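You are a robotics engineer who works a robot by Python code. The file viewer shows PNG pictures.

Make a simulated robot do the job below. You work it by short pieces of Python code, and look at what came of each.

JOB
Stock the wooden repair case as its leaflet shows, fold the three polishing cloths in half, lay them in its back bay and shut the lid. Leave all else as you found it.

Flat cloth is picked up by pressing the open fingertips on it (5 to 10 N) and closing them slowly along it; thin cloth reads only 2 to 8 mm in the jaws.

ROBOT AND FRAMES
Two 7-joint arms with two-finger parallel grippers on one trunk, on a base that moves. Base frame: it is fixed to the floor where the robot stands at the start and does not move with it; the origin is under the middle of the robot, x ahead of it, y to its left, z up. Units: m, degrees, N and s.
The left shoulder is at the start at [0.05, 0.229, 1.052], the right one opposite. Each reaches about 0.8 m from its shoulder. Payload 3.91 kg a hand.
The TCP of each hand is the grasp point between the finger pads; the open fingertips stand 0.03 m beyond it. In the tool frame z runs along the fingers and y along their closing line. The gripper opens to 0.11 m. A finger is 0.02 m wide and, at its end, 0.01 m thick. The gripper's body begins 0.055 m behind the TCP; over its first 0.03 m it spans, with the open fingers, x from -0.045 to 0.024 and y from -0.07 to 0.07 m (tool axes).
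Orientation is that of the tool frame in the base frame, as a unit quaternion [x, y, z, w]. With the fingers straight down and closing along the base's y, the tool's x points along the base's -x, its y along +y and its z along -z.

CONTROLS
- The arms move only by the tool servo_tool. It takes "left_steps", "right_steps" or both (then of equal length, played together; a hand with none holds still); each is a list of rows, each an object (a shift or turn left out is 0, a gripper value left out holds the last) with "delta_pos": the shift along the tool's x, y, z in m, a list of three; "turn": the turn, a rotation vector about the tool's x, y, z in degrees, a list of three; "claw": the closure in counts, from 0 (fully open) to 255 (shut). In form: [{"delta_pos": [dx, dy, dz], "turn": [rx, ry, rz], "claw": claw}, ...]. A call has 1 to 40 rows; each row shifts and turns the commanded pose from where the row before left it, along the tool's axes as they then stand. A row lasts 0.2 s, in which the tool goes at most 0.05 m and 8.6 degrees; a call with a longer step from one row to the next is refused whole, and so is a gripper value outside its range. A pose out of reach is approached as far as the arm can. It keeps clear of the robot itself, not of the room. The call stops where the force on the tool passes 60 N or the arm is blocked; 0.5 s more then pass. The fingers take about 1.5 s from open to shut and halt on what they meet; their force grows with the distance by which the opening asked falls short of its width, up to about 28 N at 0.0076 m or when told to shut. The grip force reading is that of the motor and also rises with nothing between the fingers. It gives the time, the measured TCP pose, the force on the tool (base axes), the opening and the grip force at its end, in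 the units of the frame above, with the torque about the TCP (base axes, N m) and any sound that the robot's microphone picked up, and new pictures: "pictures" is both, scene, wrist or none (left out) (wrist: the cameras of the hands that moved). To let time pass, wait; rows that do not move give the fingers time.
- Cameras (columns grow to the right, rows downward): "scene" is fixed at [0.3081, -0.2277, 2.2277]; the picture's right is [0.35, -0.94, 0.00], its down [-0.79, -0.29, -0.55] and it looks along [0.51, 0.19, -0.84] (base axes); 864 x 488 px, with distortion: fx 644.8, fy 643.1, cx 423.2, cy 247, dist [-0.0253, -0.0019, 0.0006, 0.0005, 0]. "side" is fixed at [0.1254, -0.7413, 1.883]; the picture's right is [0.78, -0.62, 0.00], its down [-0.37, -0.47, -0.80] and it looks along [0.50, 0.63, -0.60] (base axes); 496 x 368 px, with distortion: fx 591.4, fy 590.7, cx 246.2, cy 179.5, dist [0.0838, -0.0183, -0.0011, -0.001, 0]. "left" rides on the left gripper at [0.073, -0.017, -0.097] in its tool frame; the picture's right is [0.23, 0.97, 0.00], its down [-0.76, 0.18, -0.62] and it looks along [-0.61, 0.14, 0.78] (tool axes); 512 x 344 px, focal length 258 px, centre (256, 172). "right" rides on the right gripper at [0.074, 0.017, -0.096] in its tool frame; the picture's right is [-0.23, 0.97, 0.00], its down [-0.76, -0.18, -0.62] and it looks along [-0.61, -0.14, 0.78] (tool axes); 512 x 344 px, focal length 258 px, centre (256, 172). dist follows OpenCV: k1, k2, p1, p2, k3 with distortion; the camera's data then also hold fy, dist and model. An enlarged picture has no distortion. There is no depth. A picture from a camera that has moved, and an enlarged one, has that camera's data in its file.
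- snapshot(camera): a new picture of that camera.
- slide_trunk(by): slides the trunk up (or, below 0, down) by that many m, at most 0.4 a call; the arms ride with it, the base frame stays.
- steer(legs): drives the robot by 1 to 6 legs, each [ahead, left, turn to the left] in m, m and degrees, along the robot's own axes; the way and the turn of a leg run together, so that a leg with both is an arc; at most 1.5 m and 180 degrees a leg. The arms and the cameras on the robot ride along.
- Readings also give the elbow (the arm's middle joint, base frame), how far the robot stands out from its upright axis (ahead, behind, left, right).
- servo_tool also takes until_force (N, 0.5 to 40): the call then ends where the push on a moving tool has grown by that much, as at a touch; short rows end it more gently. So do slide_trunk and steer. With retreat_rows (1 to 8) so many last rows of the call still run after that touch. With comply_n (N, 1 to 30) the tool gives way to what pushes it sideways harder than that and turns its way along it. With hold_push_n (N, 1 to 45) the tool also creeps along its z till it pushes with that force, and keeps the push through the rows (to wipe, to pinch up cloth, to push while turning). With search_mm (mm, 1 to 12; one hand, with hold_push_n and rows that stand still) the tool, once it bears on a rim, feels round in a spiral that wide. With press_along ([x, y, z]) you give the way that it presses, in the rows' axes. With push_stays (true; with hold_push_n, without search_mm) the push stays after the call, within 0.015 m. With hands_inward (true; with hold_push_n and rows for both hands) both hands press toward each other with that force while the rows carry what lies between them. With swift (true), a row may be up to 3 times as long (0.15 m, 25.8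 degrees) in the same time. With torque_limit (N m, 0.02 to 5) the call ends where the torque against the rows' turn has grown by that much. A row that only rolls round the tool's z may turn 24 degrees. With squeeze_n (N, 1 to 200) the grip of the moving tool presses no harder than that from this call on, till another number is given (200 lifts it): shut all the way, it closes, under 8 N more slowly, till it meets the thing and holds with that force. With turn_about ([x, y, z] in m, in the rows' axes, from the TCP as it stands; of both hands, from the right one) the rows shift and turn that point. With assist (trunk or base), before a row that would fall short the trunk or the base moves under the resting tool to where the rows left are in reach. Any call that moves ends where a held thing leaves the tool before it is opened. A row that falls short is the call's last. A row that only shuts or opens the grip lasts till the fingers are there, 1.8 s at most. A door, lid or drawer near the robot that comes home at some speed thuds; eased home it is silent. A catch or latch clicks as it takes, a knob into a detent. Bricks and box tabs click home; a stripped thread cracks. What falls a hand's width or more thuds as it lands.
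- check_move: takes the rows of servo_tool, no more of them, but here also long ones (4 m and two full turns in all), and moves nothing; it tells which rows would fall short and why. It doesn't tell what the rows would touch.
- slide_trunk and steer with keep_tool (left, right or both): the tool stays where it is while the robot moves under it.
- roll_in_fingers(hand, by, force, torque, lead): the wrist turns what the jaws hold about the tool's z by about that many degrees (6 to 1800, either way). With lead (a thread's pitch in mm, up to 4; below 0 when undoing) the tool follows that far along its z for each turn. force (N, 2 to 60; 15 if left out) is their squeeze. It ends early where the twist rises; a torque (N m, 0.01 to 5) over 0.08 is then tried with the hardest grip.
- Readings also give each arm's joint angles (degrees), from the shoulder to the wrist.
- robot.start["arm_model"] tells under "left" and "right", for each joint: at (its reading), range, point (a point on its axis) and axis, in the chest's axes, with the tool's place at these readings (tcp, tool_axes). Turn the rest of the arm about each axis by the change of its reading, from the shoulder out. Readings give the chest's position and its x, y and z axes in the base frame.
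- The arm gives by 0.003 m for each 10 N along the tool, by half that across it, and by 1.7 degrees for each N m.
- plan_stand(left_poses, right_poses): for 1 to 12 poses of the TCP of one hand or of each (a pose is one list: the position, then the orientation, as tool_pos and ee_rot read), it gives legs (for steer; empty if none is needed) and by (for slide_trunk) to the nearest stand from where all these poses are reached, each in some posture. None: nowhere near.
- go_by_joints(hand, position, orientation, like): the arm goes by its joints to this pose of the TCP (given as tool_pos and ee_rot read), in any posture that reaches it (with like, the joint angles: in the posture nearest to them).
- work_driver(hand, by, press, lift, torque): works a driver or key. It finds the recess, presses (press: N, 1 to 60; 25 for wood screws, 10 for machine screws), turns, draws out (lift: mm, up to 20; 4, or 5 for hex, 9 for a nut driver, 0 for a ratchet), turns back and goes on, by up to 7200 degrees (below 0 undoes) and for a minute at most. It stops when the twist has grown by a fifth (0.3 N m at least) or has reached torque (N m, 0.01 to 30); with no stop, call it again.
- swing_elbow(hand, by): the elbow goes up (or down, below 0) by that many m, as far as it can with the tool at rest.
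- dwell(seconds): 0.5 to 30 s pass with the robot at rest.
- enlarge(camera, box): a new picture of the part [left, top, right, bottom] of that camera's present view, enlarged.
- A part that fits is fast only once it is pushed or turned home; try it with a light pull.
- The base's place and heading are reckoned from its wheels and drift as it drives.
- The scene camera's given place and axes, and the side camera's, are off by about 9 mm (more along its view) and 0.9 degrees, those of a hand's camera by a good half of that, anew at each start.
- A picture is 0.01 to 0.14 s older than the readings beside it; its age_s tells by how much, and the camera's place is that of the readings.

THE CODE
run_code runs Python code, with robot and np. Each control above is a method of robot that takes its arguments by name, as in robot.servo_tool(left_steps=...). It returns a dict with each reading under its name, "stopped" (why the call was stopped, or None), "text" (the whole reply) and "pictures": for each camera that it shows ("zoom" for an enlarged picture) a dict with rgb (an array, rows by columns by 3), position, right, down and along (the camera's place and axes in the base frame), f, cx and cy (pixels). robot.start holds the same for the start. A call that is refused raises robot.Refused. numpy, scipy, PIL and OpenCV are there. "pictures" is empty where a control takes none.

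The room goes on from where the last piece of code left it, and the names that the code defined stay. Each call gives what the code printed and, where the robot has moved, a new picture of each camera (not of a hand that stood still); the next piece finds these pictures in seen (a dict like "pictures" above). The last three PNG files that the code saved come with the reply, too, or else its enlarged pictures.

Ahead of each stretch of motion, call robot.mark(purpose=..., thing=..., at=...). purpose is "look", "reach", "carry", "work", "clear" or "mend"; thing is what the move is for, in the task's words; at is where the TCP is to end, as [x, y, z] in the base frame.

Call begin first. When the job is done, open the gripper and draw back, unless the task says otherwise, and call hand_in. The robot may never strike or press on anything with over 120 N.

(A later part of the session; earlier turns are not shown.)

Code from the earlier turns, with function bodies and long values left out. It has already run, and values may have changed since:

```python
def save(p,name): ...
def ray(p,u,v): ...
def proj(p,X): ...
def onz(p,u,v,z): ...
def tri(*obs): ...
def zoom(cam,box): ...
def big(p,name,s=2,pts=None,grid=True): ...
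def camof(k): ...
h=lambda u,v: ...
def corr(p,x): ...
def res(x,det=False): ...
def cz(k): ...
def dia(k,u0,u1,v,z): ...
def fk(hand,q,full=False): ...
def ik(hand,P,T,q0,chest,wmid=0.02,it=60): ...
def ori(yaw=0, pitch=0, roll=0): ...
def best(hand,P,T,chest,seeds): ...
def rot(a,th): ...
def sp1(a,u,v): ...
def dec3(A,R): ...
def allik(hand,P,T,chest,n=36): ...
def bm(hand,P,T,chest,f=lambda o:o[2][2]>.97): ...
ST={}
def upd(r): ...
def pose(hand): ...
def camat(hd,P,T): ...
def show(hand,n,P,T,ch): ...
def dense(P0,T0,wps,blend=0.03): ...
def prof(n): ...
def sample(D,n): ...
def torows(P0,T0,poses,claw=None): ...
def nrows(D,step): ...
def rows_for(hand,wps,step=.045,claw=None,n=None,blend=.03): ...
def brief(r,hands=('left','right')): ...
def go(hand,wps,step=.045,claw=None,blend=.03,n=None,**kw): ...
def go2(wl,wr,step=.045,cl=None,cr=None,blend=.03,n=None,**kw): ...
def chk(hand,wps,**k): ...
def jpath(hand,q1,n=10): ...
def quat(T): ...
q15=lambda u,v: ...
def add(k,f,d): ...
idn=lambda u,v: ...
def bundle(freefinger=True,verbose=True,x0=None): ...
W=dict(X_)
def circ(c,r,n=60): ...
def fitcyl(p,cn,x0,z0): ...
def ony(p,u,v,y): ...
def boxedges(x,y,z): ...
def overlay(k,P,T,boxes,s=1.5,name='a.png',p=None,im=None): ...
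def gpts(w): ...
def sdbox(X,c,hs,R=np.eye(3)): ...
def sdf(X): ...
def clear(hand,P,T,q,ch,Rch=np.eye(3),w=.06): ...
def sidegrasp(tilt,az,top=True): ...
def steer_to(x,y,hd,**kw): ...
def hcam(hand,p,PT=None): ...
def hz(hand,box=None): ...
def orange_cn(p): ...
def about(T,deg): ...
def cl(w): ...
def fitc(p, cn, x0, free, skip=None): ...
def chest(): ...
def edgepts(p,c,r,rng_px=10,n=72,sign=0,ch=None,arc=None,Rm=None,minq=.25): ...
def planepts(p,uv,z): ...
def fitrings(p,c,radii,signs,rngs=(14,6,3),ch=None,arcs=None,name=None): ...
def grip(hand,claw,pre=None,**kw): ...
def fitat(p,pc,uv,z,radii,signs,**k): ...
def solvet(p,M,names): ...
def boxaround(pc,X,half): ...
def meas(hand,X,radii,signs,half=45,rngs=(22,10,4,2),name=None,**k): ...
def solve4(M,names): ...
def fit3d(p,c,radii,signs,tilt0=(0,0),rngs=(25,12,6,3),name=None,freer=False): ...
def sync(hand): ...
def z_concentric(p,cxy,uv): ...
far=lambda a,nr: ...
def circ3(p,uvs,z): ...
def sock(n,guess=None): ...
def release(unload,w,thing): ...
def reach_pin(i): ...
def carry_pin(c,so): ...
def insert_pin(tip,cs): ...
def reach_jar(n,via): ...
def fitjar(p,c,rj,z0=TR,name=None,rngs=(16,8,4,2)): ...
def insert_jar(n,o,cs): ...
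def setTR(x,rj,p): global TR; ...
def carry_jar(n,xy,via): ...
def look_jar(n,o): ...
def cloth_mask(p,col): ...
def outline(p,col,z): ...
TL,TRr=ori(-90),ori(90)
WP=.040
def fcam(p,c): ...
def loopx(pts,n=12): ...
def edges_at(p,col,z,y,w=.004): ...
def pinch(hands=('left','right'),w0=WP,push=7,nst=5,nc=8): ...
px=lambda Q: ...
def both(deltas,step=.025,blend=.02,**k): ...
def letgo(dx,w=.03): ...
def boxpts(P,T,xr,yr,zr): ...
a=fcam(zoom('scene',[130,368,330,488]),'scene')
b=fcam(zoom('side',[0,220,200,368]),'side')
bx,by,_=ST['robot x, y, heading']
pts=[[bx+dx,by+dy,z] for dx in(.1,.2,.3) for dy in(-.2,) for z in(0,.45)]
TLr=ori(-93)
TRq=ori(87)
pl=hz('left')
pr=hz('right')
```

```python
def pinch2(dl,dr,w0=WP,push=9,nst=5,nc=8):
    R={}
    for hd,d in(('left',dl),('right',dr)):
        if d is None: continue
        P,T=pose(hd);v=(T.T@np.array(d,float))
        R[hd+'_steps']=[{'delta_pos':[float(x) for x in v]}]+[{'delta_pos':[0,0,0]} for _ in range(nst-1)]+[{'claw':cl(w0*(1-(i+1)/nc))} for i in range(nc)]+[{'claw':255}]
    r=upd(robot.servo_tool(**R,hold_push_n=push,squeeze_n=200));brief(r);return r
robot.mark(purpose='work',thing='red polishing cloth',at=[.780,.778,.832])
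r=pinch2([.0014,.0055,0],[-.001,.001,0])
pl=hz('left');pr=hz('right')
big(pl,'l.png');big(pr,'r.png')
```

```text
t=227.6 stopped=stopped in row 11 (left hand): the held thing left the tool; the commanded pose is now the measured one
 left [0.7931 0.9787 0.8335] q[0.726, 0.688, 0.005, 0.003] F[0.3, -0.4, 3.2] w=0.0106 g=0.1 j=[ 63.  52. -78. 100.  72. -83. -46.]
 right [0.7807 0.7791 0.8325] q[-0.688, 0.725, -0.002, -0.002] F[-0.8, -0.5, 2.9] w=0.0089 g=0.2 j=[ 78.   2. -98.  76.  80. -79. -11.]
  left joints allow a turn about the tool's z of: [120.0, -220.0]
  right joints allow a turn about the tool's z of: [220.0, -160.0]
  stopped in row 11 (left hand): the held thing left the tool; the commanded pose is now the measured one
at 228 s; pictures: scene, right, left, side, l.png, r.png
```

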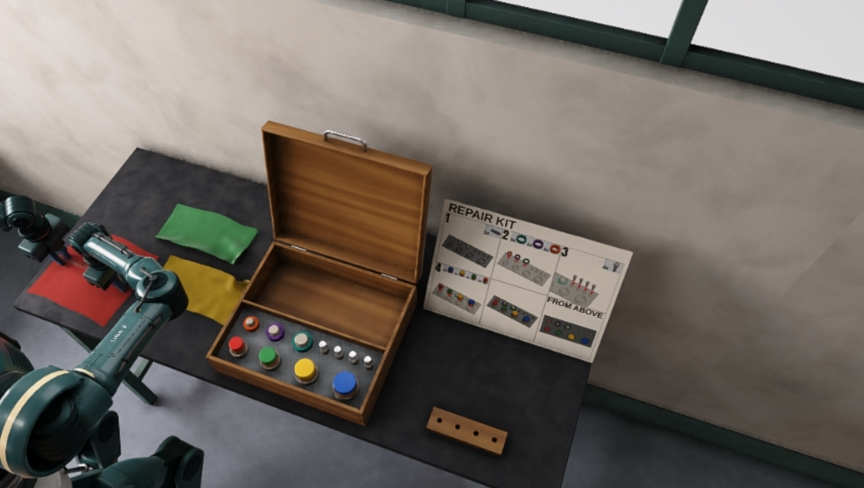

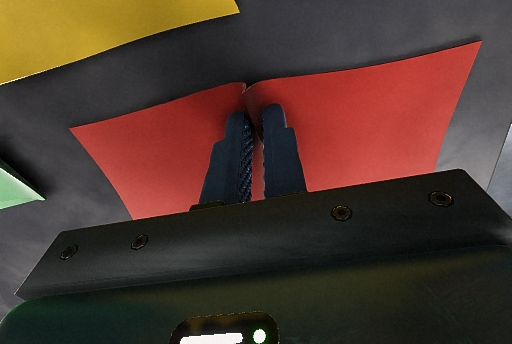

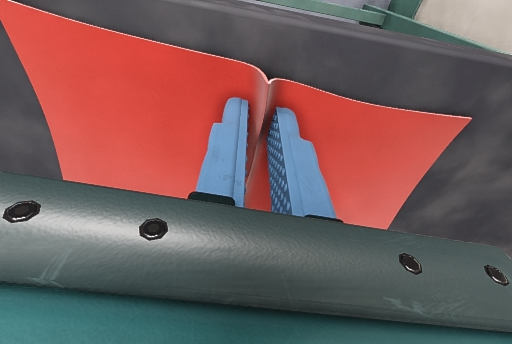

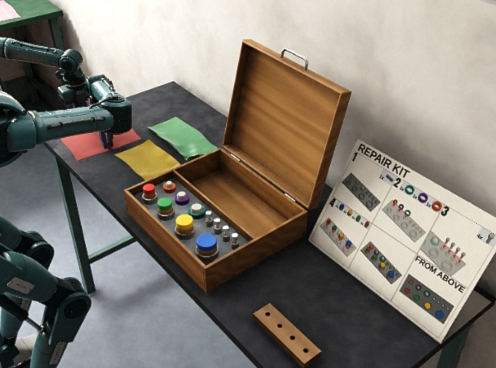

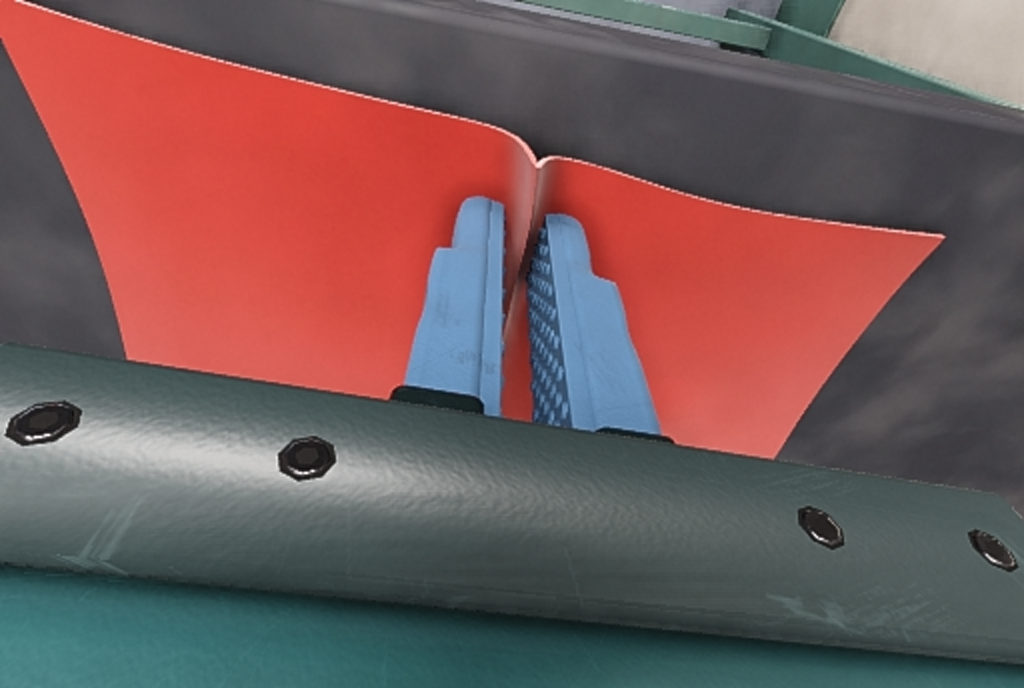

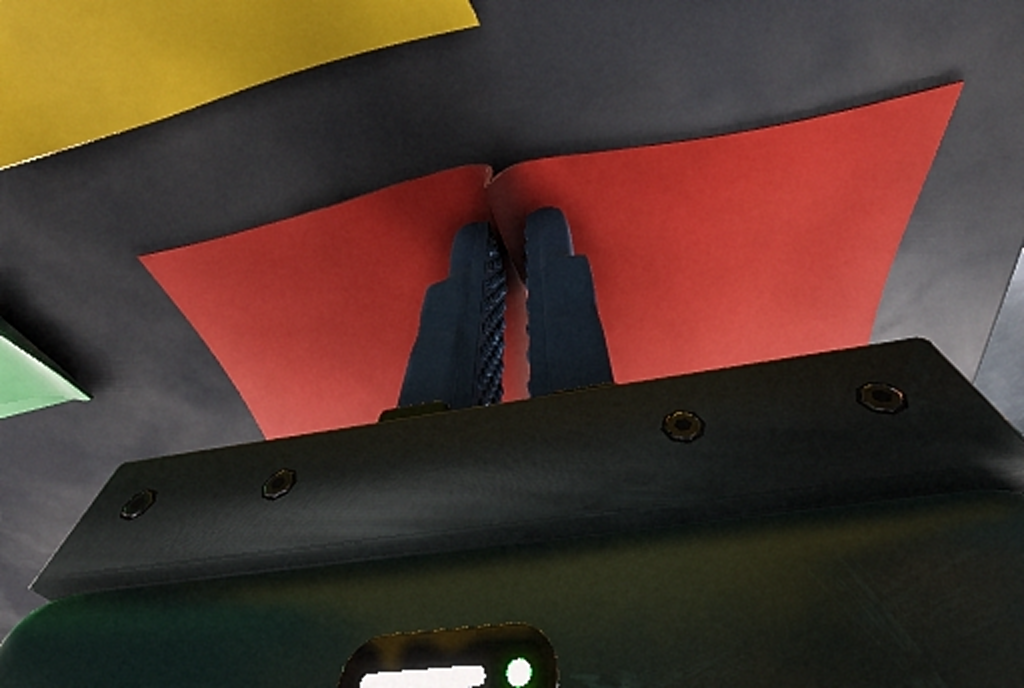

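```python
r=upd(robot.servo_tool(left_steps=[{'claw':255}],right_steps=[{'claw':255}]));brief(r)
if min(r['left_width'],r['right_width'])>.001:
    Pl,_=pose('left');Pr,_=pose('right')
    d=(Pl-Pr)[:2];L=np.linalg.norm(d);print(L)
    mid=(Pl+Pr)/2
    def pair(x,y,z,L=L): return (np.array([x,y+L/2,z+.0005]),TL),(np.array([x,y-L/2,z-.0005]),TRr)
    a=pair(.785,mid[1],.90);b=pair(.778,mid[1]-.008,.958)
    robot.mark(purpose='work',thing='red polishing cloth',at=[float(v) for v in b[1][0]])
    r=go2([a[0],b[0]],[a[1],b[1]],step=.025,blend=.02,cl=255,cr=255)
    pl=hz('left');pr=hz('right')
    big(pl,'l.png');big(pr,'r.png')
```

```text
t=232.9 stopped=None
 left [0.7928 0.9786 0.8335] q[0.726, 0.688, 0.005, 0.002] F[0.1, 0.1, 3.2] w=0.0026 g=27.9 j=[ 63.  52. -78. 100.  72. -83. -46.]
 right [0.7804 0.7791 0.8325] q[-0.688, 0.725, -0.002, -0.001] F[-0.2, 0.0, 2.8] w=0.0026 g=14.0 j=[ 78.   2. -98.  76.  80. -79. -11.]
  left joints allow a turn about the tool's z of: [120.0, -220.0]
  right joints allow a turn about the tool's z of: [220.0, -160.0]
0.19988499193286124
t=235.4 stopped=None
 left [0.7786 0.9717 0.958 ] q[0.708, 0.706, -0.001, 0.002] F[0.4, -0.9, 0.3] w=0.0026 g=28.6 j=[ 74.  55. -71. 108.  83. -98. -39.]
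 right [0.7781 0.7709 0.956 ] q[-0.707, 0.708, 0.001, 0.0] F[-0.1, 0.5, 0.2] w=0.0026 g=13.7 j=[ 89.   6. -90.  84.  89. -90. -11.]
  left joints allow a turn about the tool's z of: [130.0, -210.0]
  right joints allow a turn about the tool's z of: [180.0, -160.0]
at 236 s; pictures: scene, right, left, side, l.png, r.png
```

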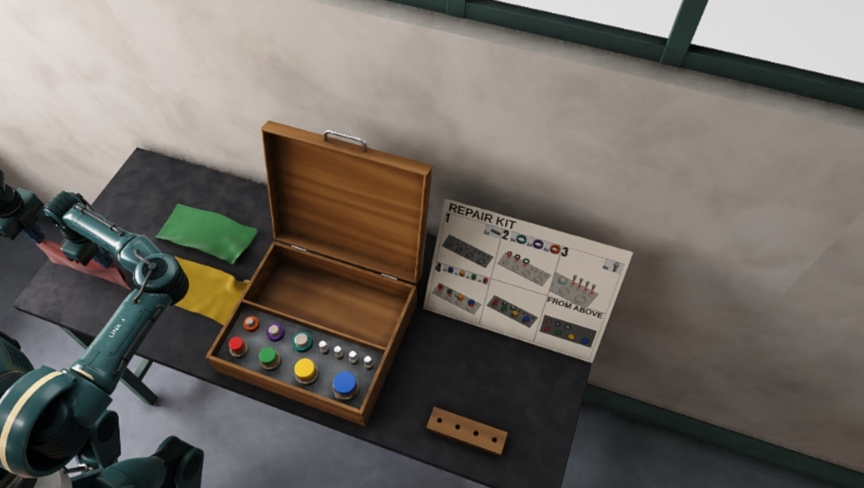

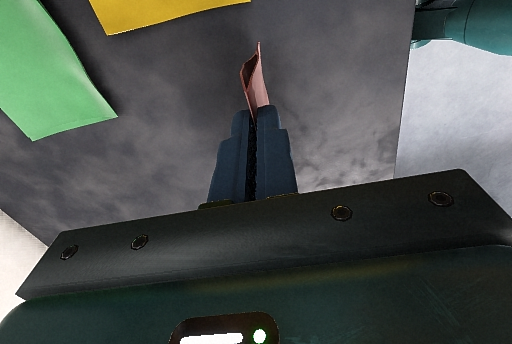

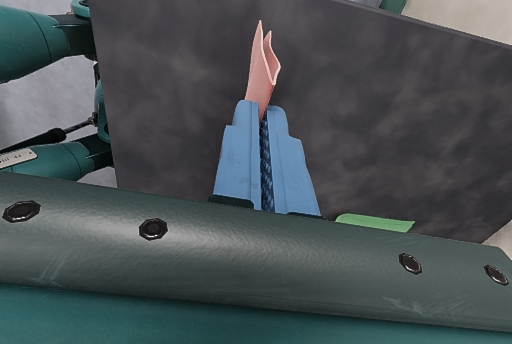

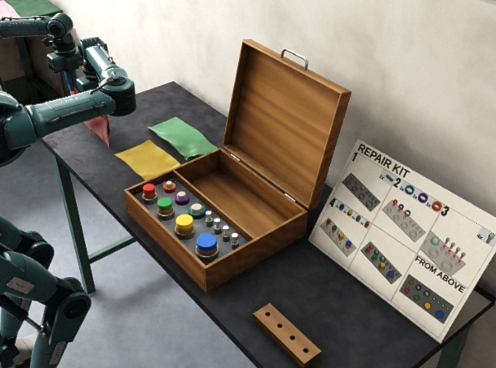

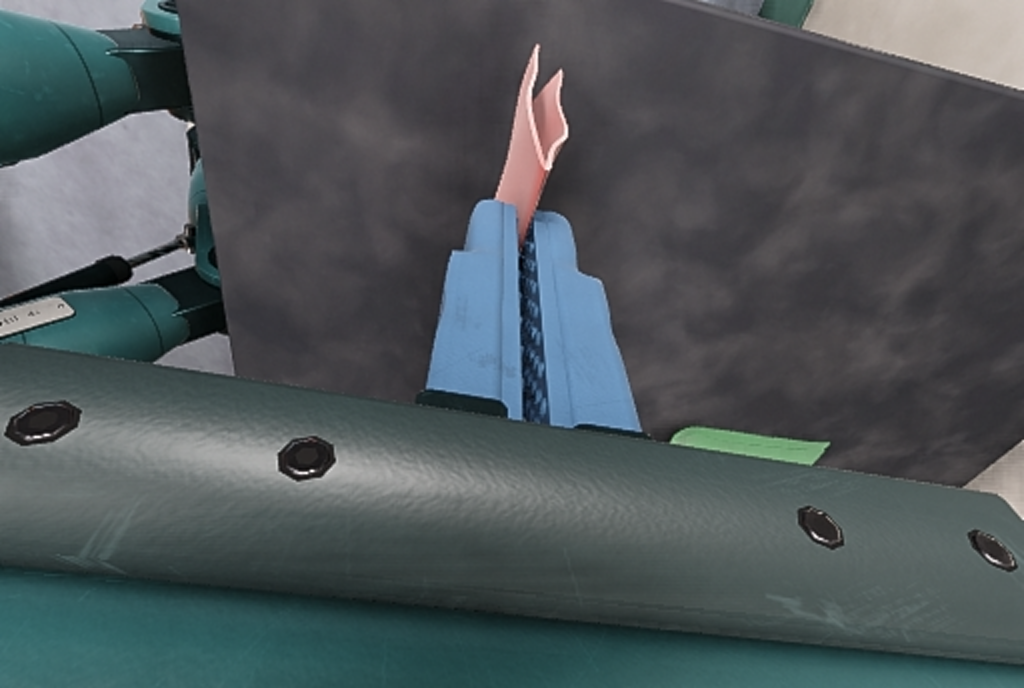

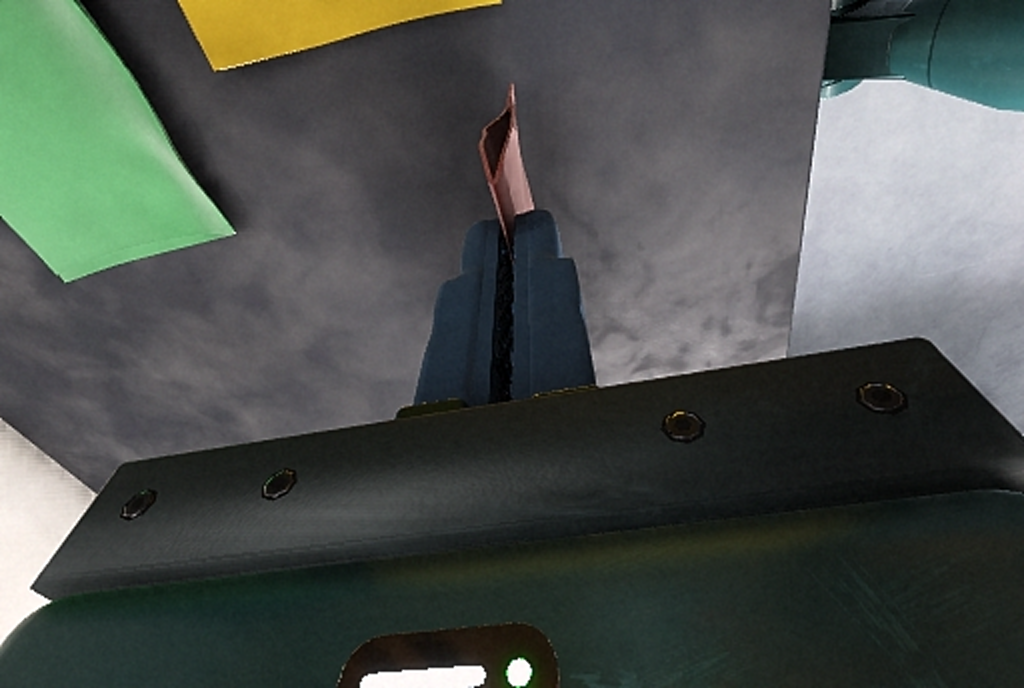

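```python
print({k:np.round(v,3).tolist() for k,v in W.items()})
for bx,by in ((.45,.46),(.45,.43)):
    ch=[bx,by,1.155];print(bx,by)
    for nm,x,yc,z,pt in(('carry',.93,.255,1.06,0),('touch',.963,.255,.955,8),('end',.86,.255,.86,0),('yel',.885,.595,.832,0),('yelup',.90,.595,1.06,0),('grn',.95,.665,.832,0)):
        o=[bm(hd,np.array([x,yc+s*.1,z]),ori(-90*s,pitch=pt),ch) for hd,s in(('left',1),('right',-1))]
        print(' ',nm,[(round(float(a[0])),np.round(a[1]).astype(int).tolist(),np.round(a[2],2).tolist()) for a in o])
```

```text
{'cup1': [0.71, 0.387, 0.878], 'cup2': [0.709, 0.307, 0.878], 'cup3': [0.71, 0.217, 0.878], 'cup4': [0.71, 0.124, 0.878], 'peg1': [0.776, 0.393, 0.887], 'peg2': [0.776, 0.331, 0.887], 'peg3': [0.776, 0.261, 0.887], 'so1': [0.776, 0.204, 0.882], 'so2': [0.776, 0.169, 0.882], 'so3': [0.776, 0.133, 0.882], 'so4': [0.776, 0.097, 0.882], 'purple': [0.711, 0.008, 0.816], 'teal': [0.821, -0.23, 0.816], 'red': [0.814, -0.052, 0.844], 'green': [0.935, -0.046, 0.845], 'yellow': [0.895, -0.225, 0.845], 'blue': [0.709, -0.306, 0.844], 'pin1': [0.729, -0.088, 0.849], 'pin2': [0.729, -0.13, 0.849], 'pin3': [0.729, -0.172, 0.849], 'pin4': [0.729, -0.214, 0.849], 'cFR': [0.664, 0.062, 0.888], 'cFRb': [0.665, 0.063, 0.804], 'cFL': [0.663, 0.44, 0.888], 'cBR': [0.993, 0.065, 0.888], 'cBL': [0.991, 0.441, 0.888], 'yBL': [0.898, 0.719, 0.804], 'yFR': [0.653, 0.467, 0.804], 'gFL': [0.928, 0.778, 0.804], 'gBL': [1.18, 0.777, 0.804], 'rBR': [0.904, 0.747, 0.804], 'tBL': [1.192, 1.017, 0.804], 'lidTLo': [1.106, 0.442, 1.2], 'lidTRo': [1.107, 0.065, 1.2], 'lidTLi': [1.076, 0.442, 1.206], 'lidTRi': [1.078, 0.066, 1.206], 'hL': [1.09, 0.298, 1.206], 'hR': [1.09, 0.208, 1.206], 'lfTL': [1.13, 0.044, 1.068], 'lfBR': [0.984, -0.374, 0.804], 'lfBL': [0.983, 0.045, 0.804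], 'gFR': [0.929, 0.531, 0.804], 'rBL': [0.917, 0.995, 0.804], 'yBR': [0.903, 0.47, 0.803], 'gBR': [1.182, 0.528, 0.804], 'cBLb': [0.991, 0.442, 0.803]}
0.45 0.46
  carry [(14, [101, -9, -87, 58, 98, -97, -22], [0.8, 0.62, 1.21]), (23, [116, 54, -109, 94, -75, 92, 127], [0.68, -0.01, 1.24])]
  touch [(15, [88, -8, -90, 59, 81, -86, -22], [0.8, 0.62, 1.15]), (37, [96, 56, -100, 95, -92, 78, 129], [0.69, -0.01, 1.17])]
  end [(19, [72, -4, -88, 77, 72, -89, -9], [0.79, 0.65, 1.06]), (34, [83, 65, -102, 110, 81, -74, -43], [0.65, -0.04, 1.13])]
  yel [(40, [82, 51, -105, 104, 80, -71, -35], [0.71, 0.92, 1.12]), (30, [75, 7, -95, 82, 76, -81, -13], [0.8, 0.21, 1.07])]
  yelup [(30, [124, 48, -117, 103, 111, -85, -41], [0.69, 0.91, 1.27]), (29, [114, 6, -104, 81, 115, -84, -19], [0.79, 0.22, 1.28])]
  grn [(40, [75, 51, -92, 85, 82, -75, -54], [0.7, 0.92, 1.1]), (10, [74, -13, -90, 47, 76, -81, -30], [0.79, 0.32, 1.07])]
0.45 0.43
  carry [(20, [105, -3, -94, 65, 106, -92, -22], [0.8, 0.62, 1.23]), (24, [116, 51, -109, 95, -74, 91, 131], [0.69, -0.03, 1.24])]
  touch [(21, [88, -2, -89, 66, 80, -87, -21], [0.81, 0.63, 1.14]), (37, [97, 52, -101, 96, -92, 78, 134], [0.7, -0.03, 1.18])]
  end [(25, [71, 2, -87, 83, 71, -90, -9], [0.79, 0.65, 1.06]), (33, [85, 61, -104, 111, 81, -74, -38], [0.67, -0.06, 1.14])]
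  yel [(40, [81, 55, -103, 104, 80, -72, -39], [0.69, 0.9, 1.12]), (25, [69, 2, -87, 77, 69, -87, -15], [0.79, 0.21, 1.04])]
  yelup [(28, [125, 52, -119, 103, 110, -86, -45], [0.67, 0.89, 1.26]), (25, [107, 2, -95, 76, 108, -90, -16], [0.8, 0.21, 1.24])]
  grn [(42, [84, 53, -105, 84, 88, -69, -58], [0.7, 0.89, 1.13]), (2, [74, -21, -90, 35, 77, -81, -33], [0.77, 0.33, 1.08])]
at 236 s; pictures: none, as the robot has not moved
```

```python
robot.mark(purpose='carry',thing='red polishing cloth',at=[.86,.155,.86])
r=both([[0,-.03,.07],[.005,-.15,.108]],step=.035,blend=.04,cl=255,cr=255,squeeze_n=200)
r=steer_to(.455,.462,0)
pl=hz('left');pr=hz('right')
big(pl,'l.png');big(pr,'r.png')
```

```text
t=237.7 stopped=None
 left [0.7839 0.8208 1.0662] q[0.706, 0.708, -0.001, -0.004] F[-0.1, -0.4, 0.9] w=0.0026 g=28.2 j=[  96.   30.  -80.   99.   98. -102.  -20.]
 right [0.783  0.6203 1.0645] q[0.709, -0.705, -0.001, -0.001] F[-0.1, 0.3, 0.2] w=0.0026 g=13.5 j=[  98.   30.  -82.   99.   99. -101.  -20.]
  left joints allow a turn about the tool's z of: [150.0, -190.0]
  right joints allow a turn about the tool's z of: [190.0, -150.0]
t=240.7 stopped=None
 left [0.9007 0.5674 1.066 ] q[0.707, 0.707, -0.001, -0.002] F[0.1, -0.7, 0.6] w=0.0026 g=27.5 j=[  96.   30.  -80.   99.   98. -102.  -20.]
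 right [0.8986 0.3671 1.064 ] q[0.708, -0.706, 0.0, 0.0] F[-0.1, 0.4, 0.2] w=0.0026 g=13.6 j=[  98.   30.  -82.   99.   98. -101.  -20.]
[0.4577, 0.4652, -0.1] [0.4558, 0.4657, 1.1552]
at 241 s; pictures: scene, right, left, side, l.png, r.png
```

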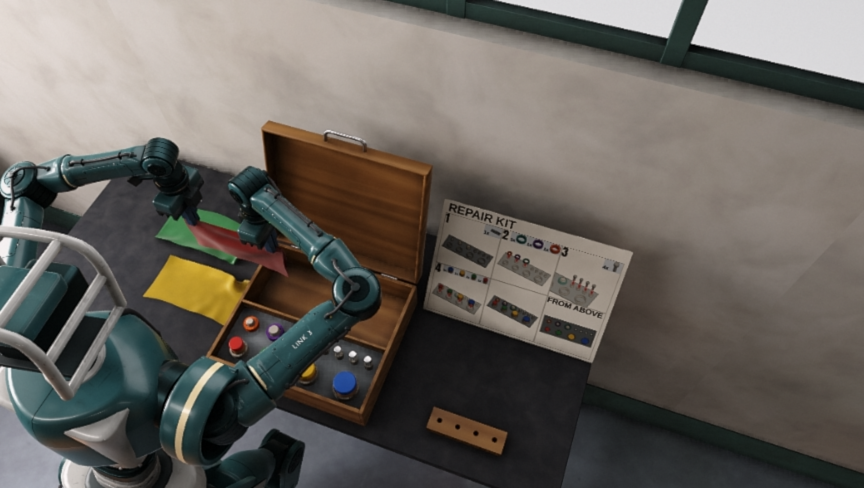

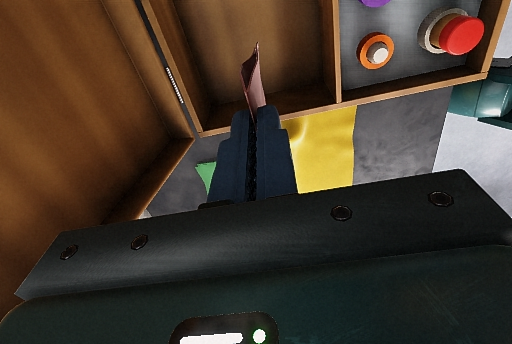

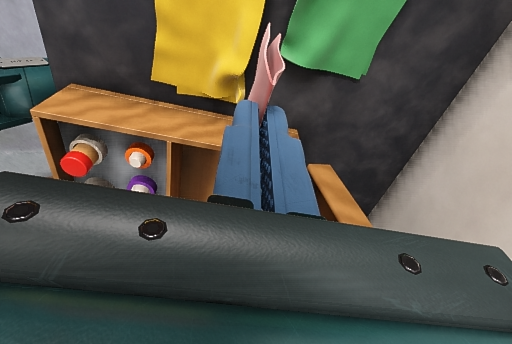

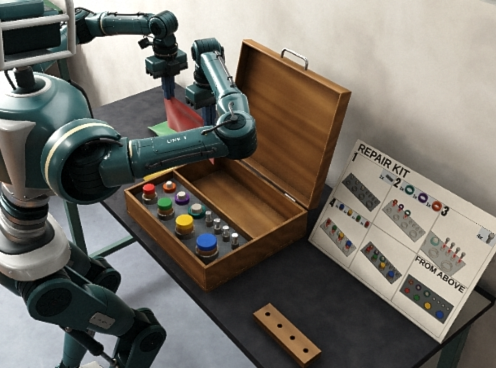

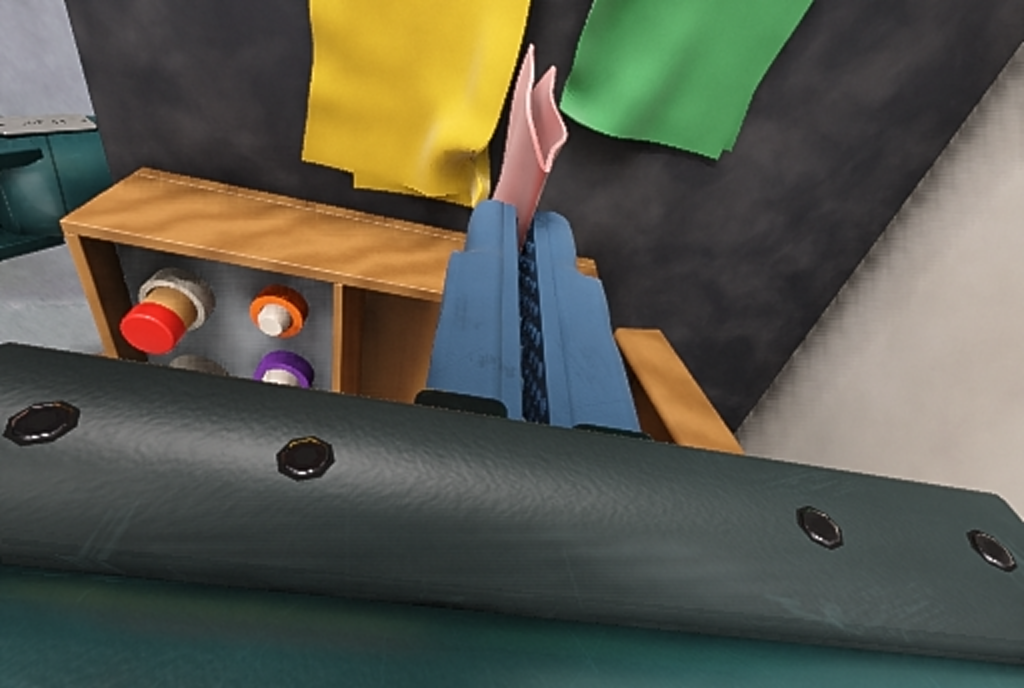

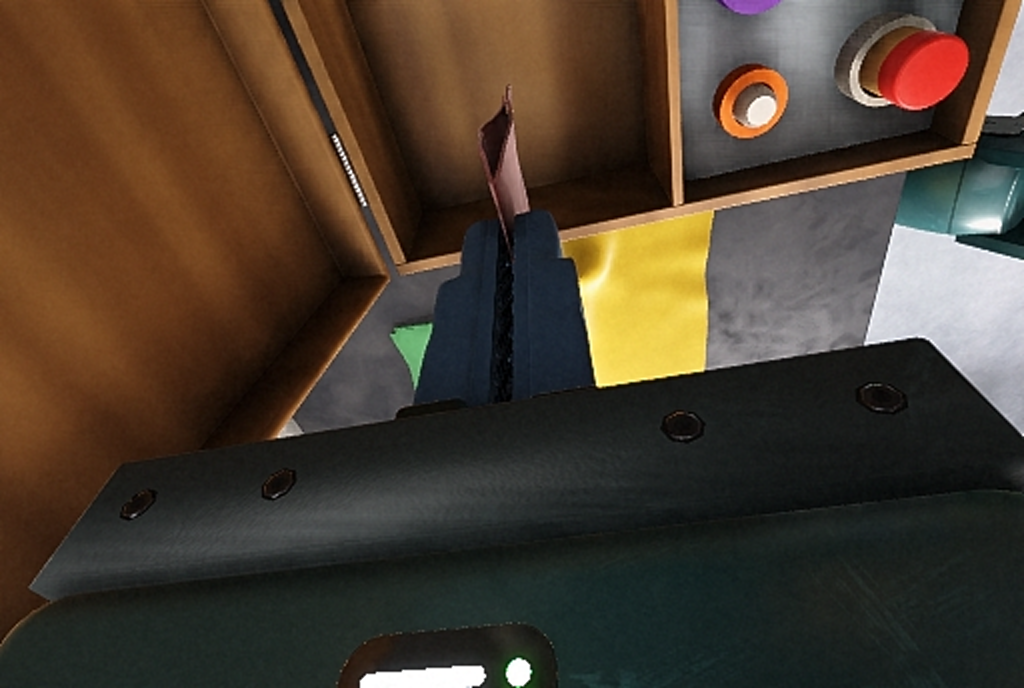

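```python
print('FL outer R',onz(pr,*h(974,156),.888).round(4),'L',onz(pl,*h(61,221),.888).round(4),W['cFL'])
print('BL outer R',onz(pr,*h(400,275),.888).round(4),W['cBL'])
print('BL inner R',onz(pr,*h(406,262),.888).round(4))
print('divider back/left R',onz(pr,*h(673,206),.888).round(4),'front',onz(pr,*h(684,204),.888).round(4))
print('divider L',tri((pr,*h(673,206)),(pl,*h(344,285))))
print('FL',tri((pr,*h(974,156)),(pl,*h(61,221))))
print('floor BL',[onz(pr,*h(424,208),z).round(4) for z in(.808,.812)],'floor FL',[onz(pr,*h(650,166),z).round(4) for z in(.808,.812)])
print('peg1',tri((pr,*h(762,109)),(pl,*h(270,322))),W['peg1'])
```

```text
FL outer R [0.667  0.4423 0.888 ] L [0.6658 0.4503 0.888 ] [0.6627 0.4401 0.8879]
BL outer R [0.991  0.4451 0.888 ] [0.9906 0.4413 0.8884]
BL inner R [0.9841 0.4371 0.888 ]
divider back/left R [0.8233 0.436  0.888 ] front [0.8172 0.4361 0.888 ]
divider L (array([0.8213, 0.439 , 0.8822]), [0.0007, 0.0007])
FL (array([0.6611, 0.446 , 0.8813]), [0.0006, 0.0006])
floor BL [array([0.9846, 0.4375, 0.808 ]), array([0.9835, 0.4359, 0.812 ])] floor FL [array([0.8209, 0.4425, 0.808 ]), array([0.8216, 0.4409, 0.812 ])]
peg1 (array([0.7735, 0.3965, 0.8791]), [0.001, 0.001]) [0.7761 0.3932 0.8873]
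at 241 s; pictures: none, as the robot has not moved
```

```python
def wp2(lst,L):
    wl=[(np.array([x,y+L/2,z+.001]),ori(-90,pitch=p)) for x,y,z,p in lst]
    wr=[(np.array([x,y-L/2,z-.001]),ori(90,pitch=p)) for x,y,z,p in lst]
    return wl,wr
YC=.257
r=go2(*wp2([(.915,.285,1.063,0),(.94,YC,1.02,4),(.963,YC,.968,8)],.2),step=.03,blend=.03,cl=255,cr=255)
pl=hz('left');pr=hz('right')
big(pl,'l.png');big(pr,'r.png')
big(zoom('side',[170,90,330,240]),'s.png',2)
```

```text
t=245.0 stopped=None
 left [0.9632 0.3566 0.9689] q[0.707, 0.704, 0.049, 0.048] F[0.2, -0.3, 0.7] w=0.0026 g=28.2 j=[ 92.  -8. -92.  60.  85. -86. -21.]
 right [0.9632 0.1561 0.9665] q[0.705, -0.705, 0.05, -0.049] F[-0.1, 0.1, 0.4] w=0.0026 g=13.9 j=[ 87.  57. -86.  96.  83. -86. -51.]
  left joints allow a turn about the tool's z of: [150.0, -190.0]
  right joints allow a turn about the tool's z of: [220.0, -120.0]
at 246 s; pictures: scene, right, left, side, l.png, r.png, s.png
```

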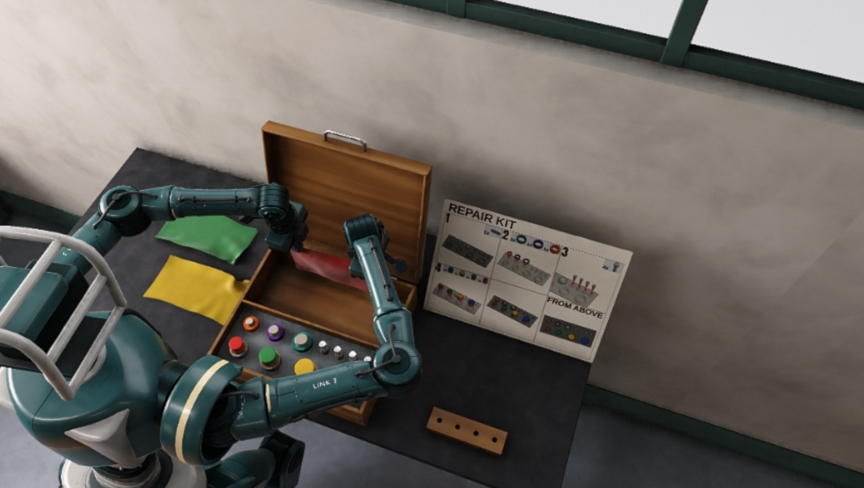

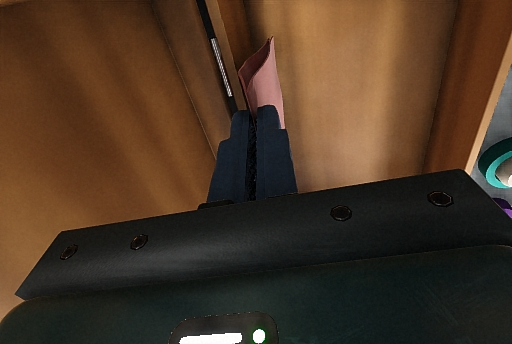

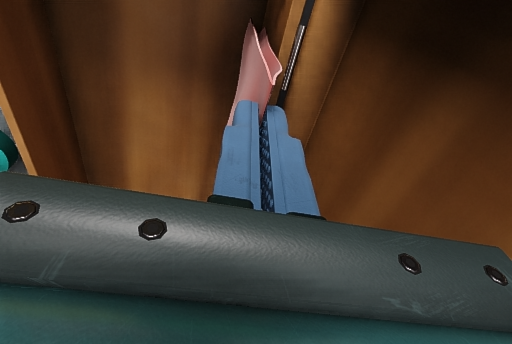

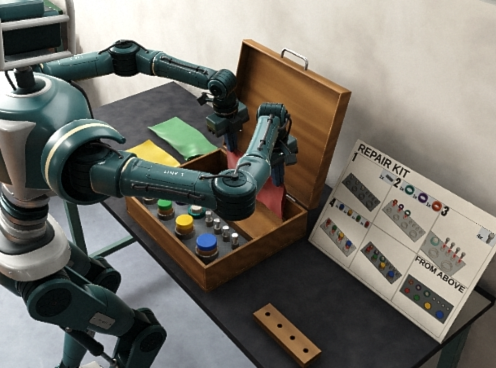

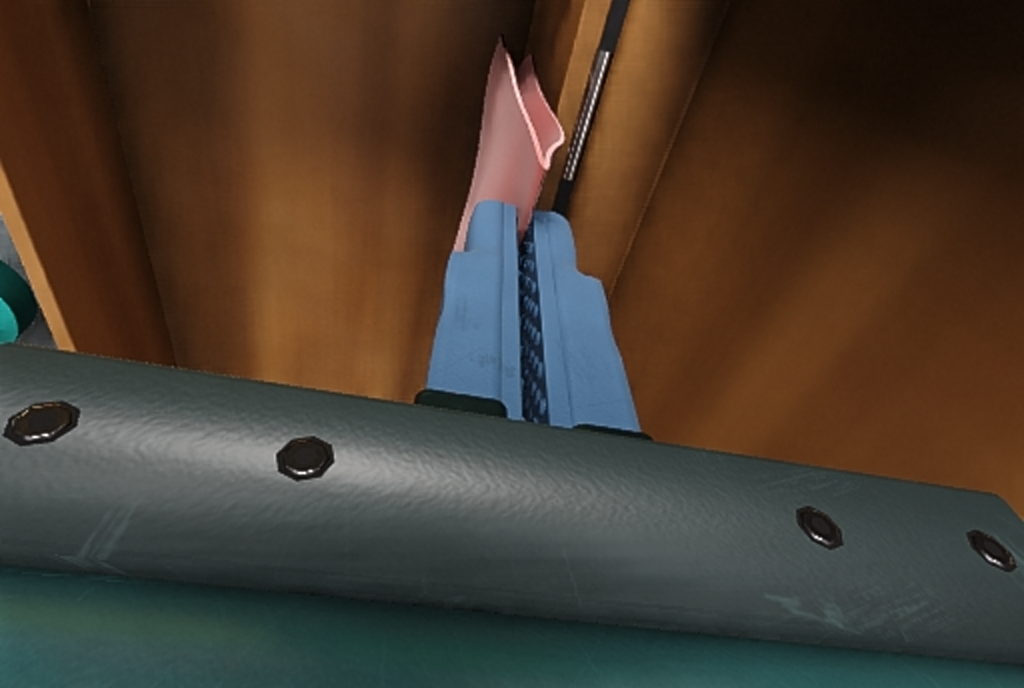

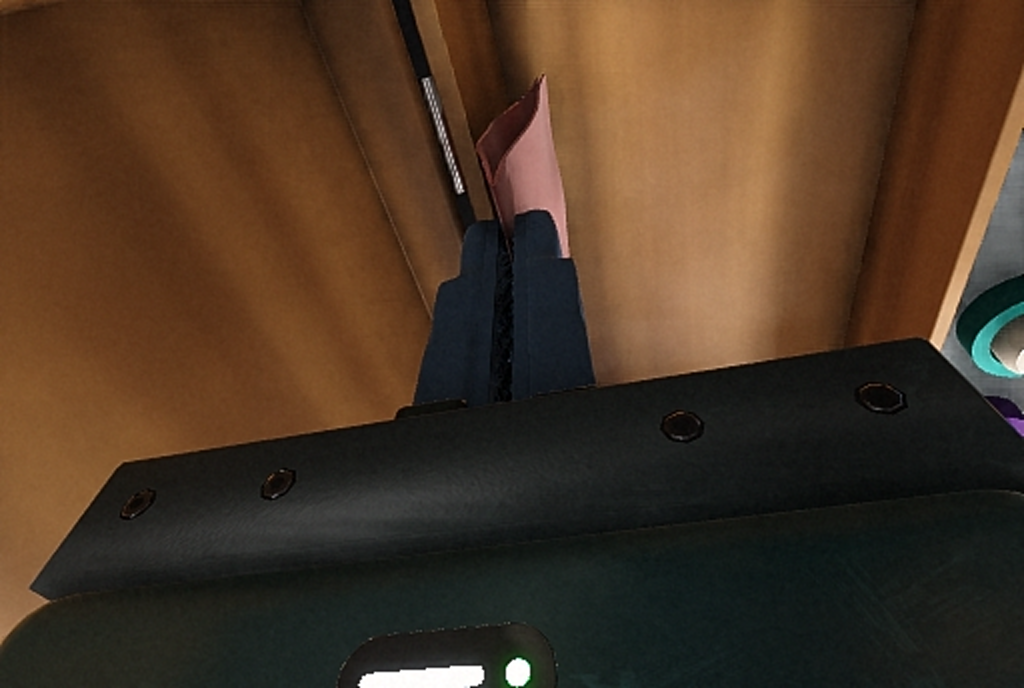

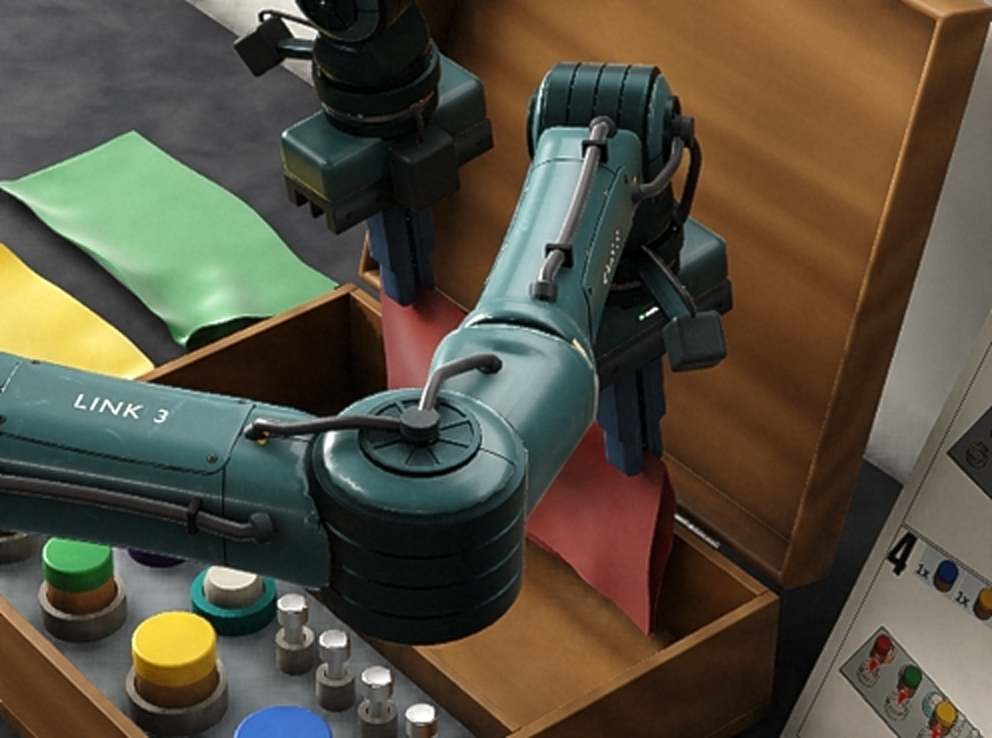

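```python
r=go2(*wp2([(.957,YC,.946,8),(.915,YC,.905,5),(.875,YC,.868,1),(.856,YC,.857,0)],.2),step=.02,blend=.012,cl=255,cr=255)
pl=hz('left');pr=hz('right')
big(pl,'l.png');big(pr,'r.png')
big(zoom('side',[150,110,310,260]),'s.png',2)
```

```text
t=248.0 stopped=None
 left [0.8564 0.3562 0.8574] q[0.707, 0.708, 0.001, -0.001] F[0.3, 0.0, 0.5] w=0.0026 g=28.1 j=[ 79.  -5. -97.  78.  80. -82.  -6.]
 right [0.8558 0.1574 0.8566] q[-0.707, 0.708, 0.003, 0.001] F[-0.2, -0.1, 0.4] w=0.0026 g=13.9 j=[ 74.  67. -91. 112.  78. -78. -44.]
  left joints allow a turn about the tool's z of: [160.0, -180.0]
  right joints allow a turn about the tool's z of: [210.0, -130.0]
at 248 s; pictures: scene, right, left, side, l.png, r.png, s.png
```

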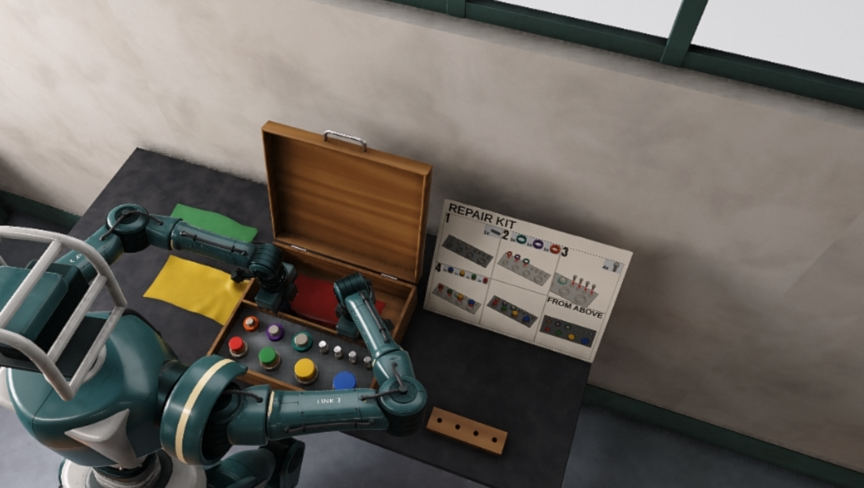

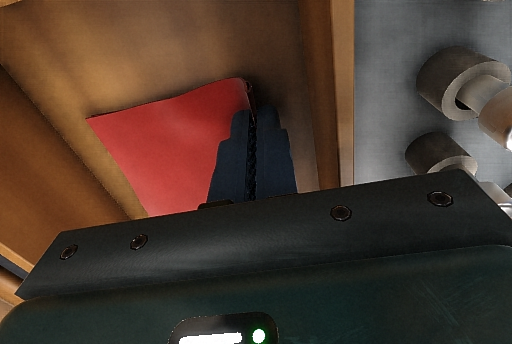

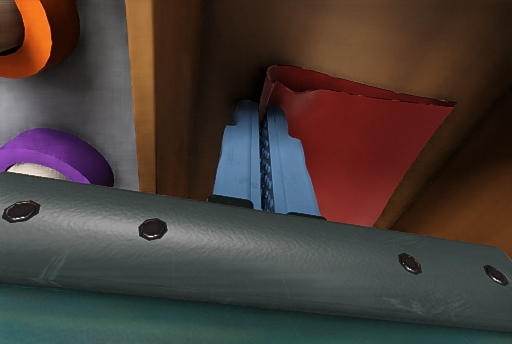

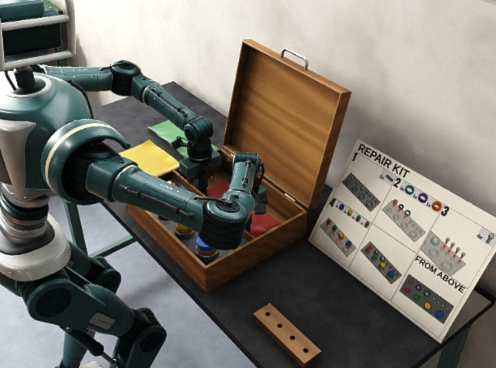

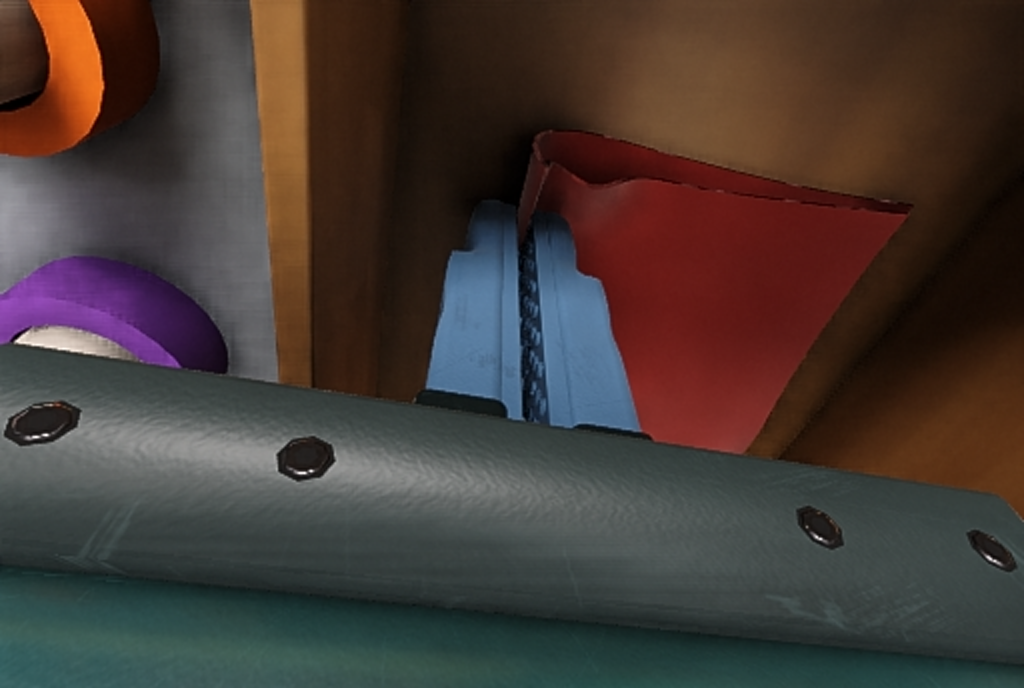

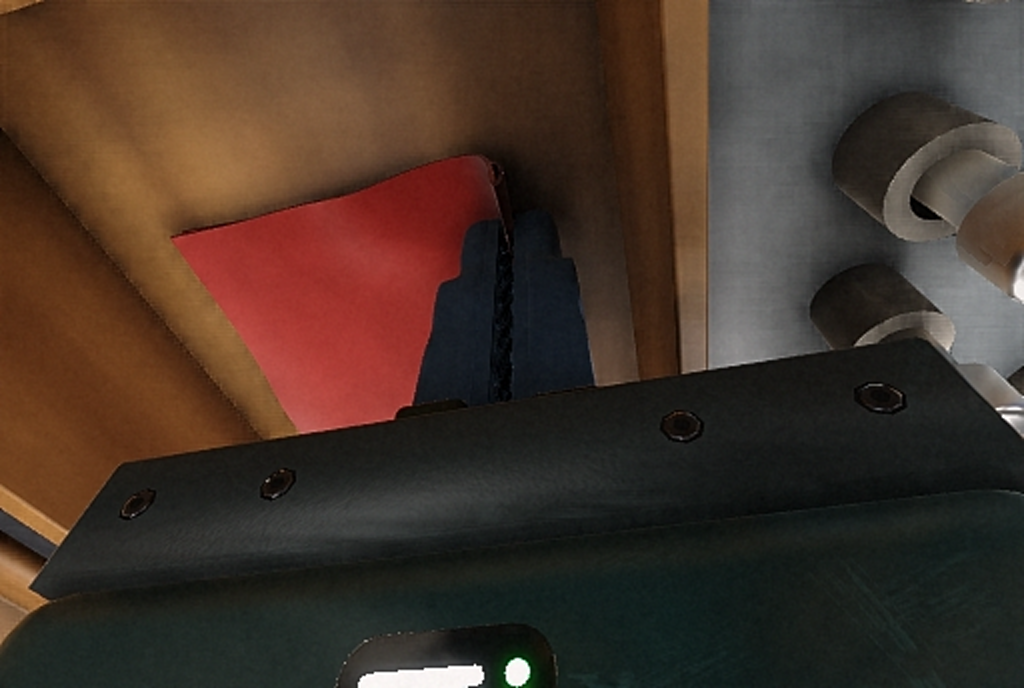

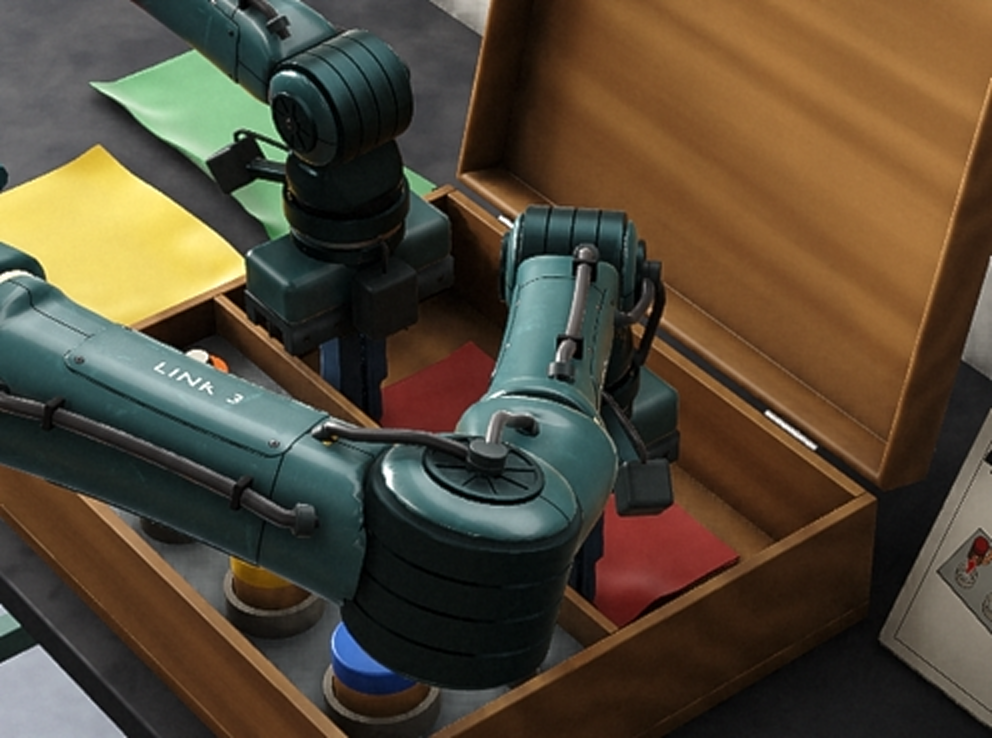

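```python
zs=fcam(zoom('scene',[130,195,280,335]),'scene');big(zs,'a.png',2)
print(zs['rgb'].shape)
Q=outline(zs,'yellow',.805)
for y in (.48,.5,.52,.55,.6,.65,.69,.71):
    try: print(y,np.round(edges_at(zs,'yellow',.805,y),4))
    except Exception as e: pass
print(Q.min(0),Q.max(0))
```

```text
(486, 864, 3)
0.48 [0.7877 0.8062]
0.5 [0.7748 0.9017]
0.52 [0.7788 0.8911]
0.55 [0.7806 0.9058]
0.6 [0.779  0.9077]
0.65 [0.781  0.9059]
0.69 [0.7776 0.904 ]
0.71 [0.7739 0.9042]
[0.7734 0.484 ] [0.9078 0.7191]
at 248 s; pictures: a.png
```

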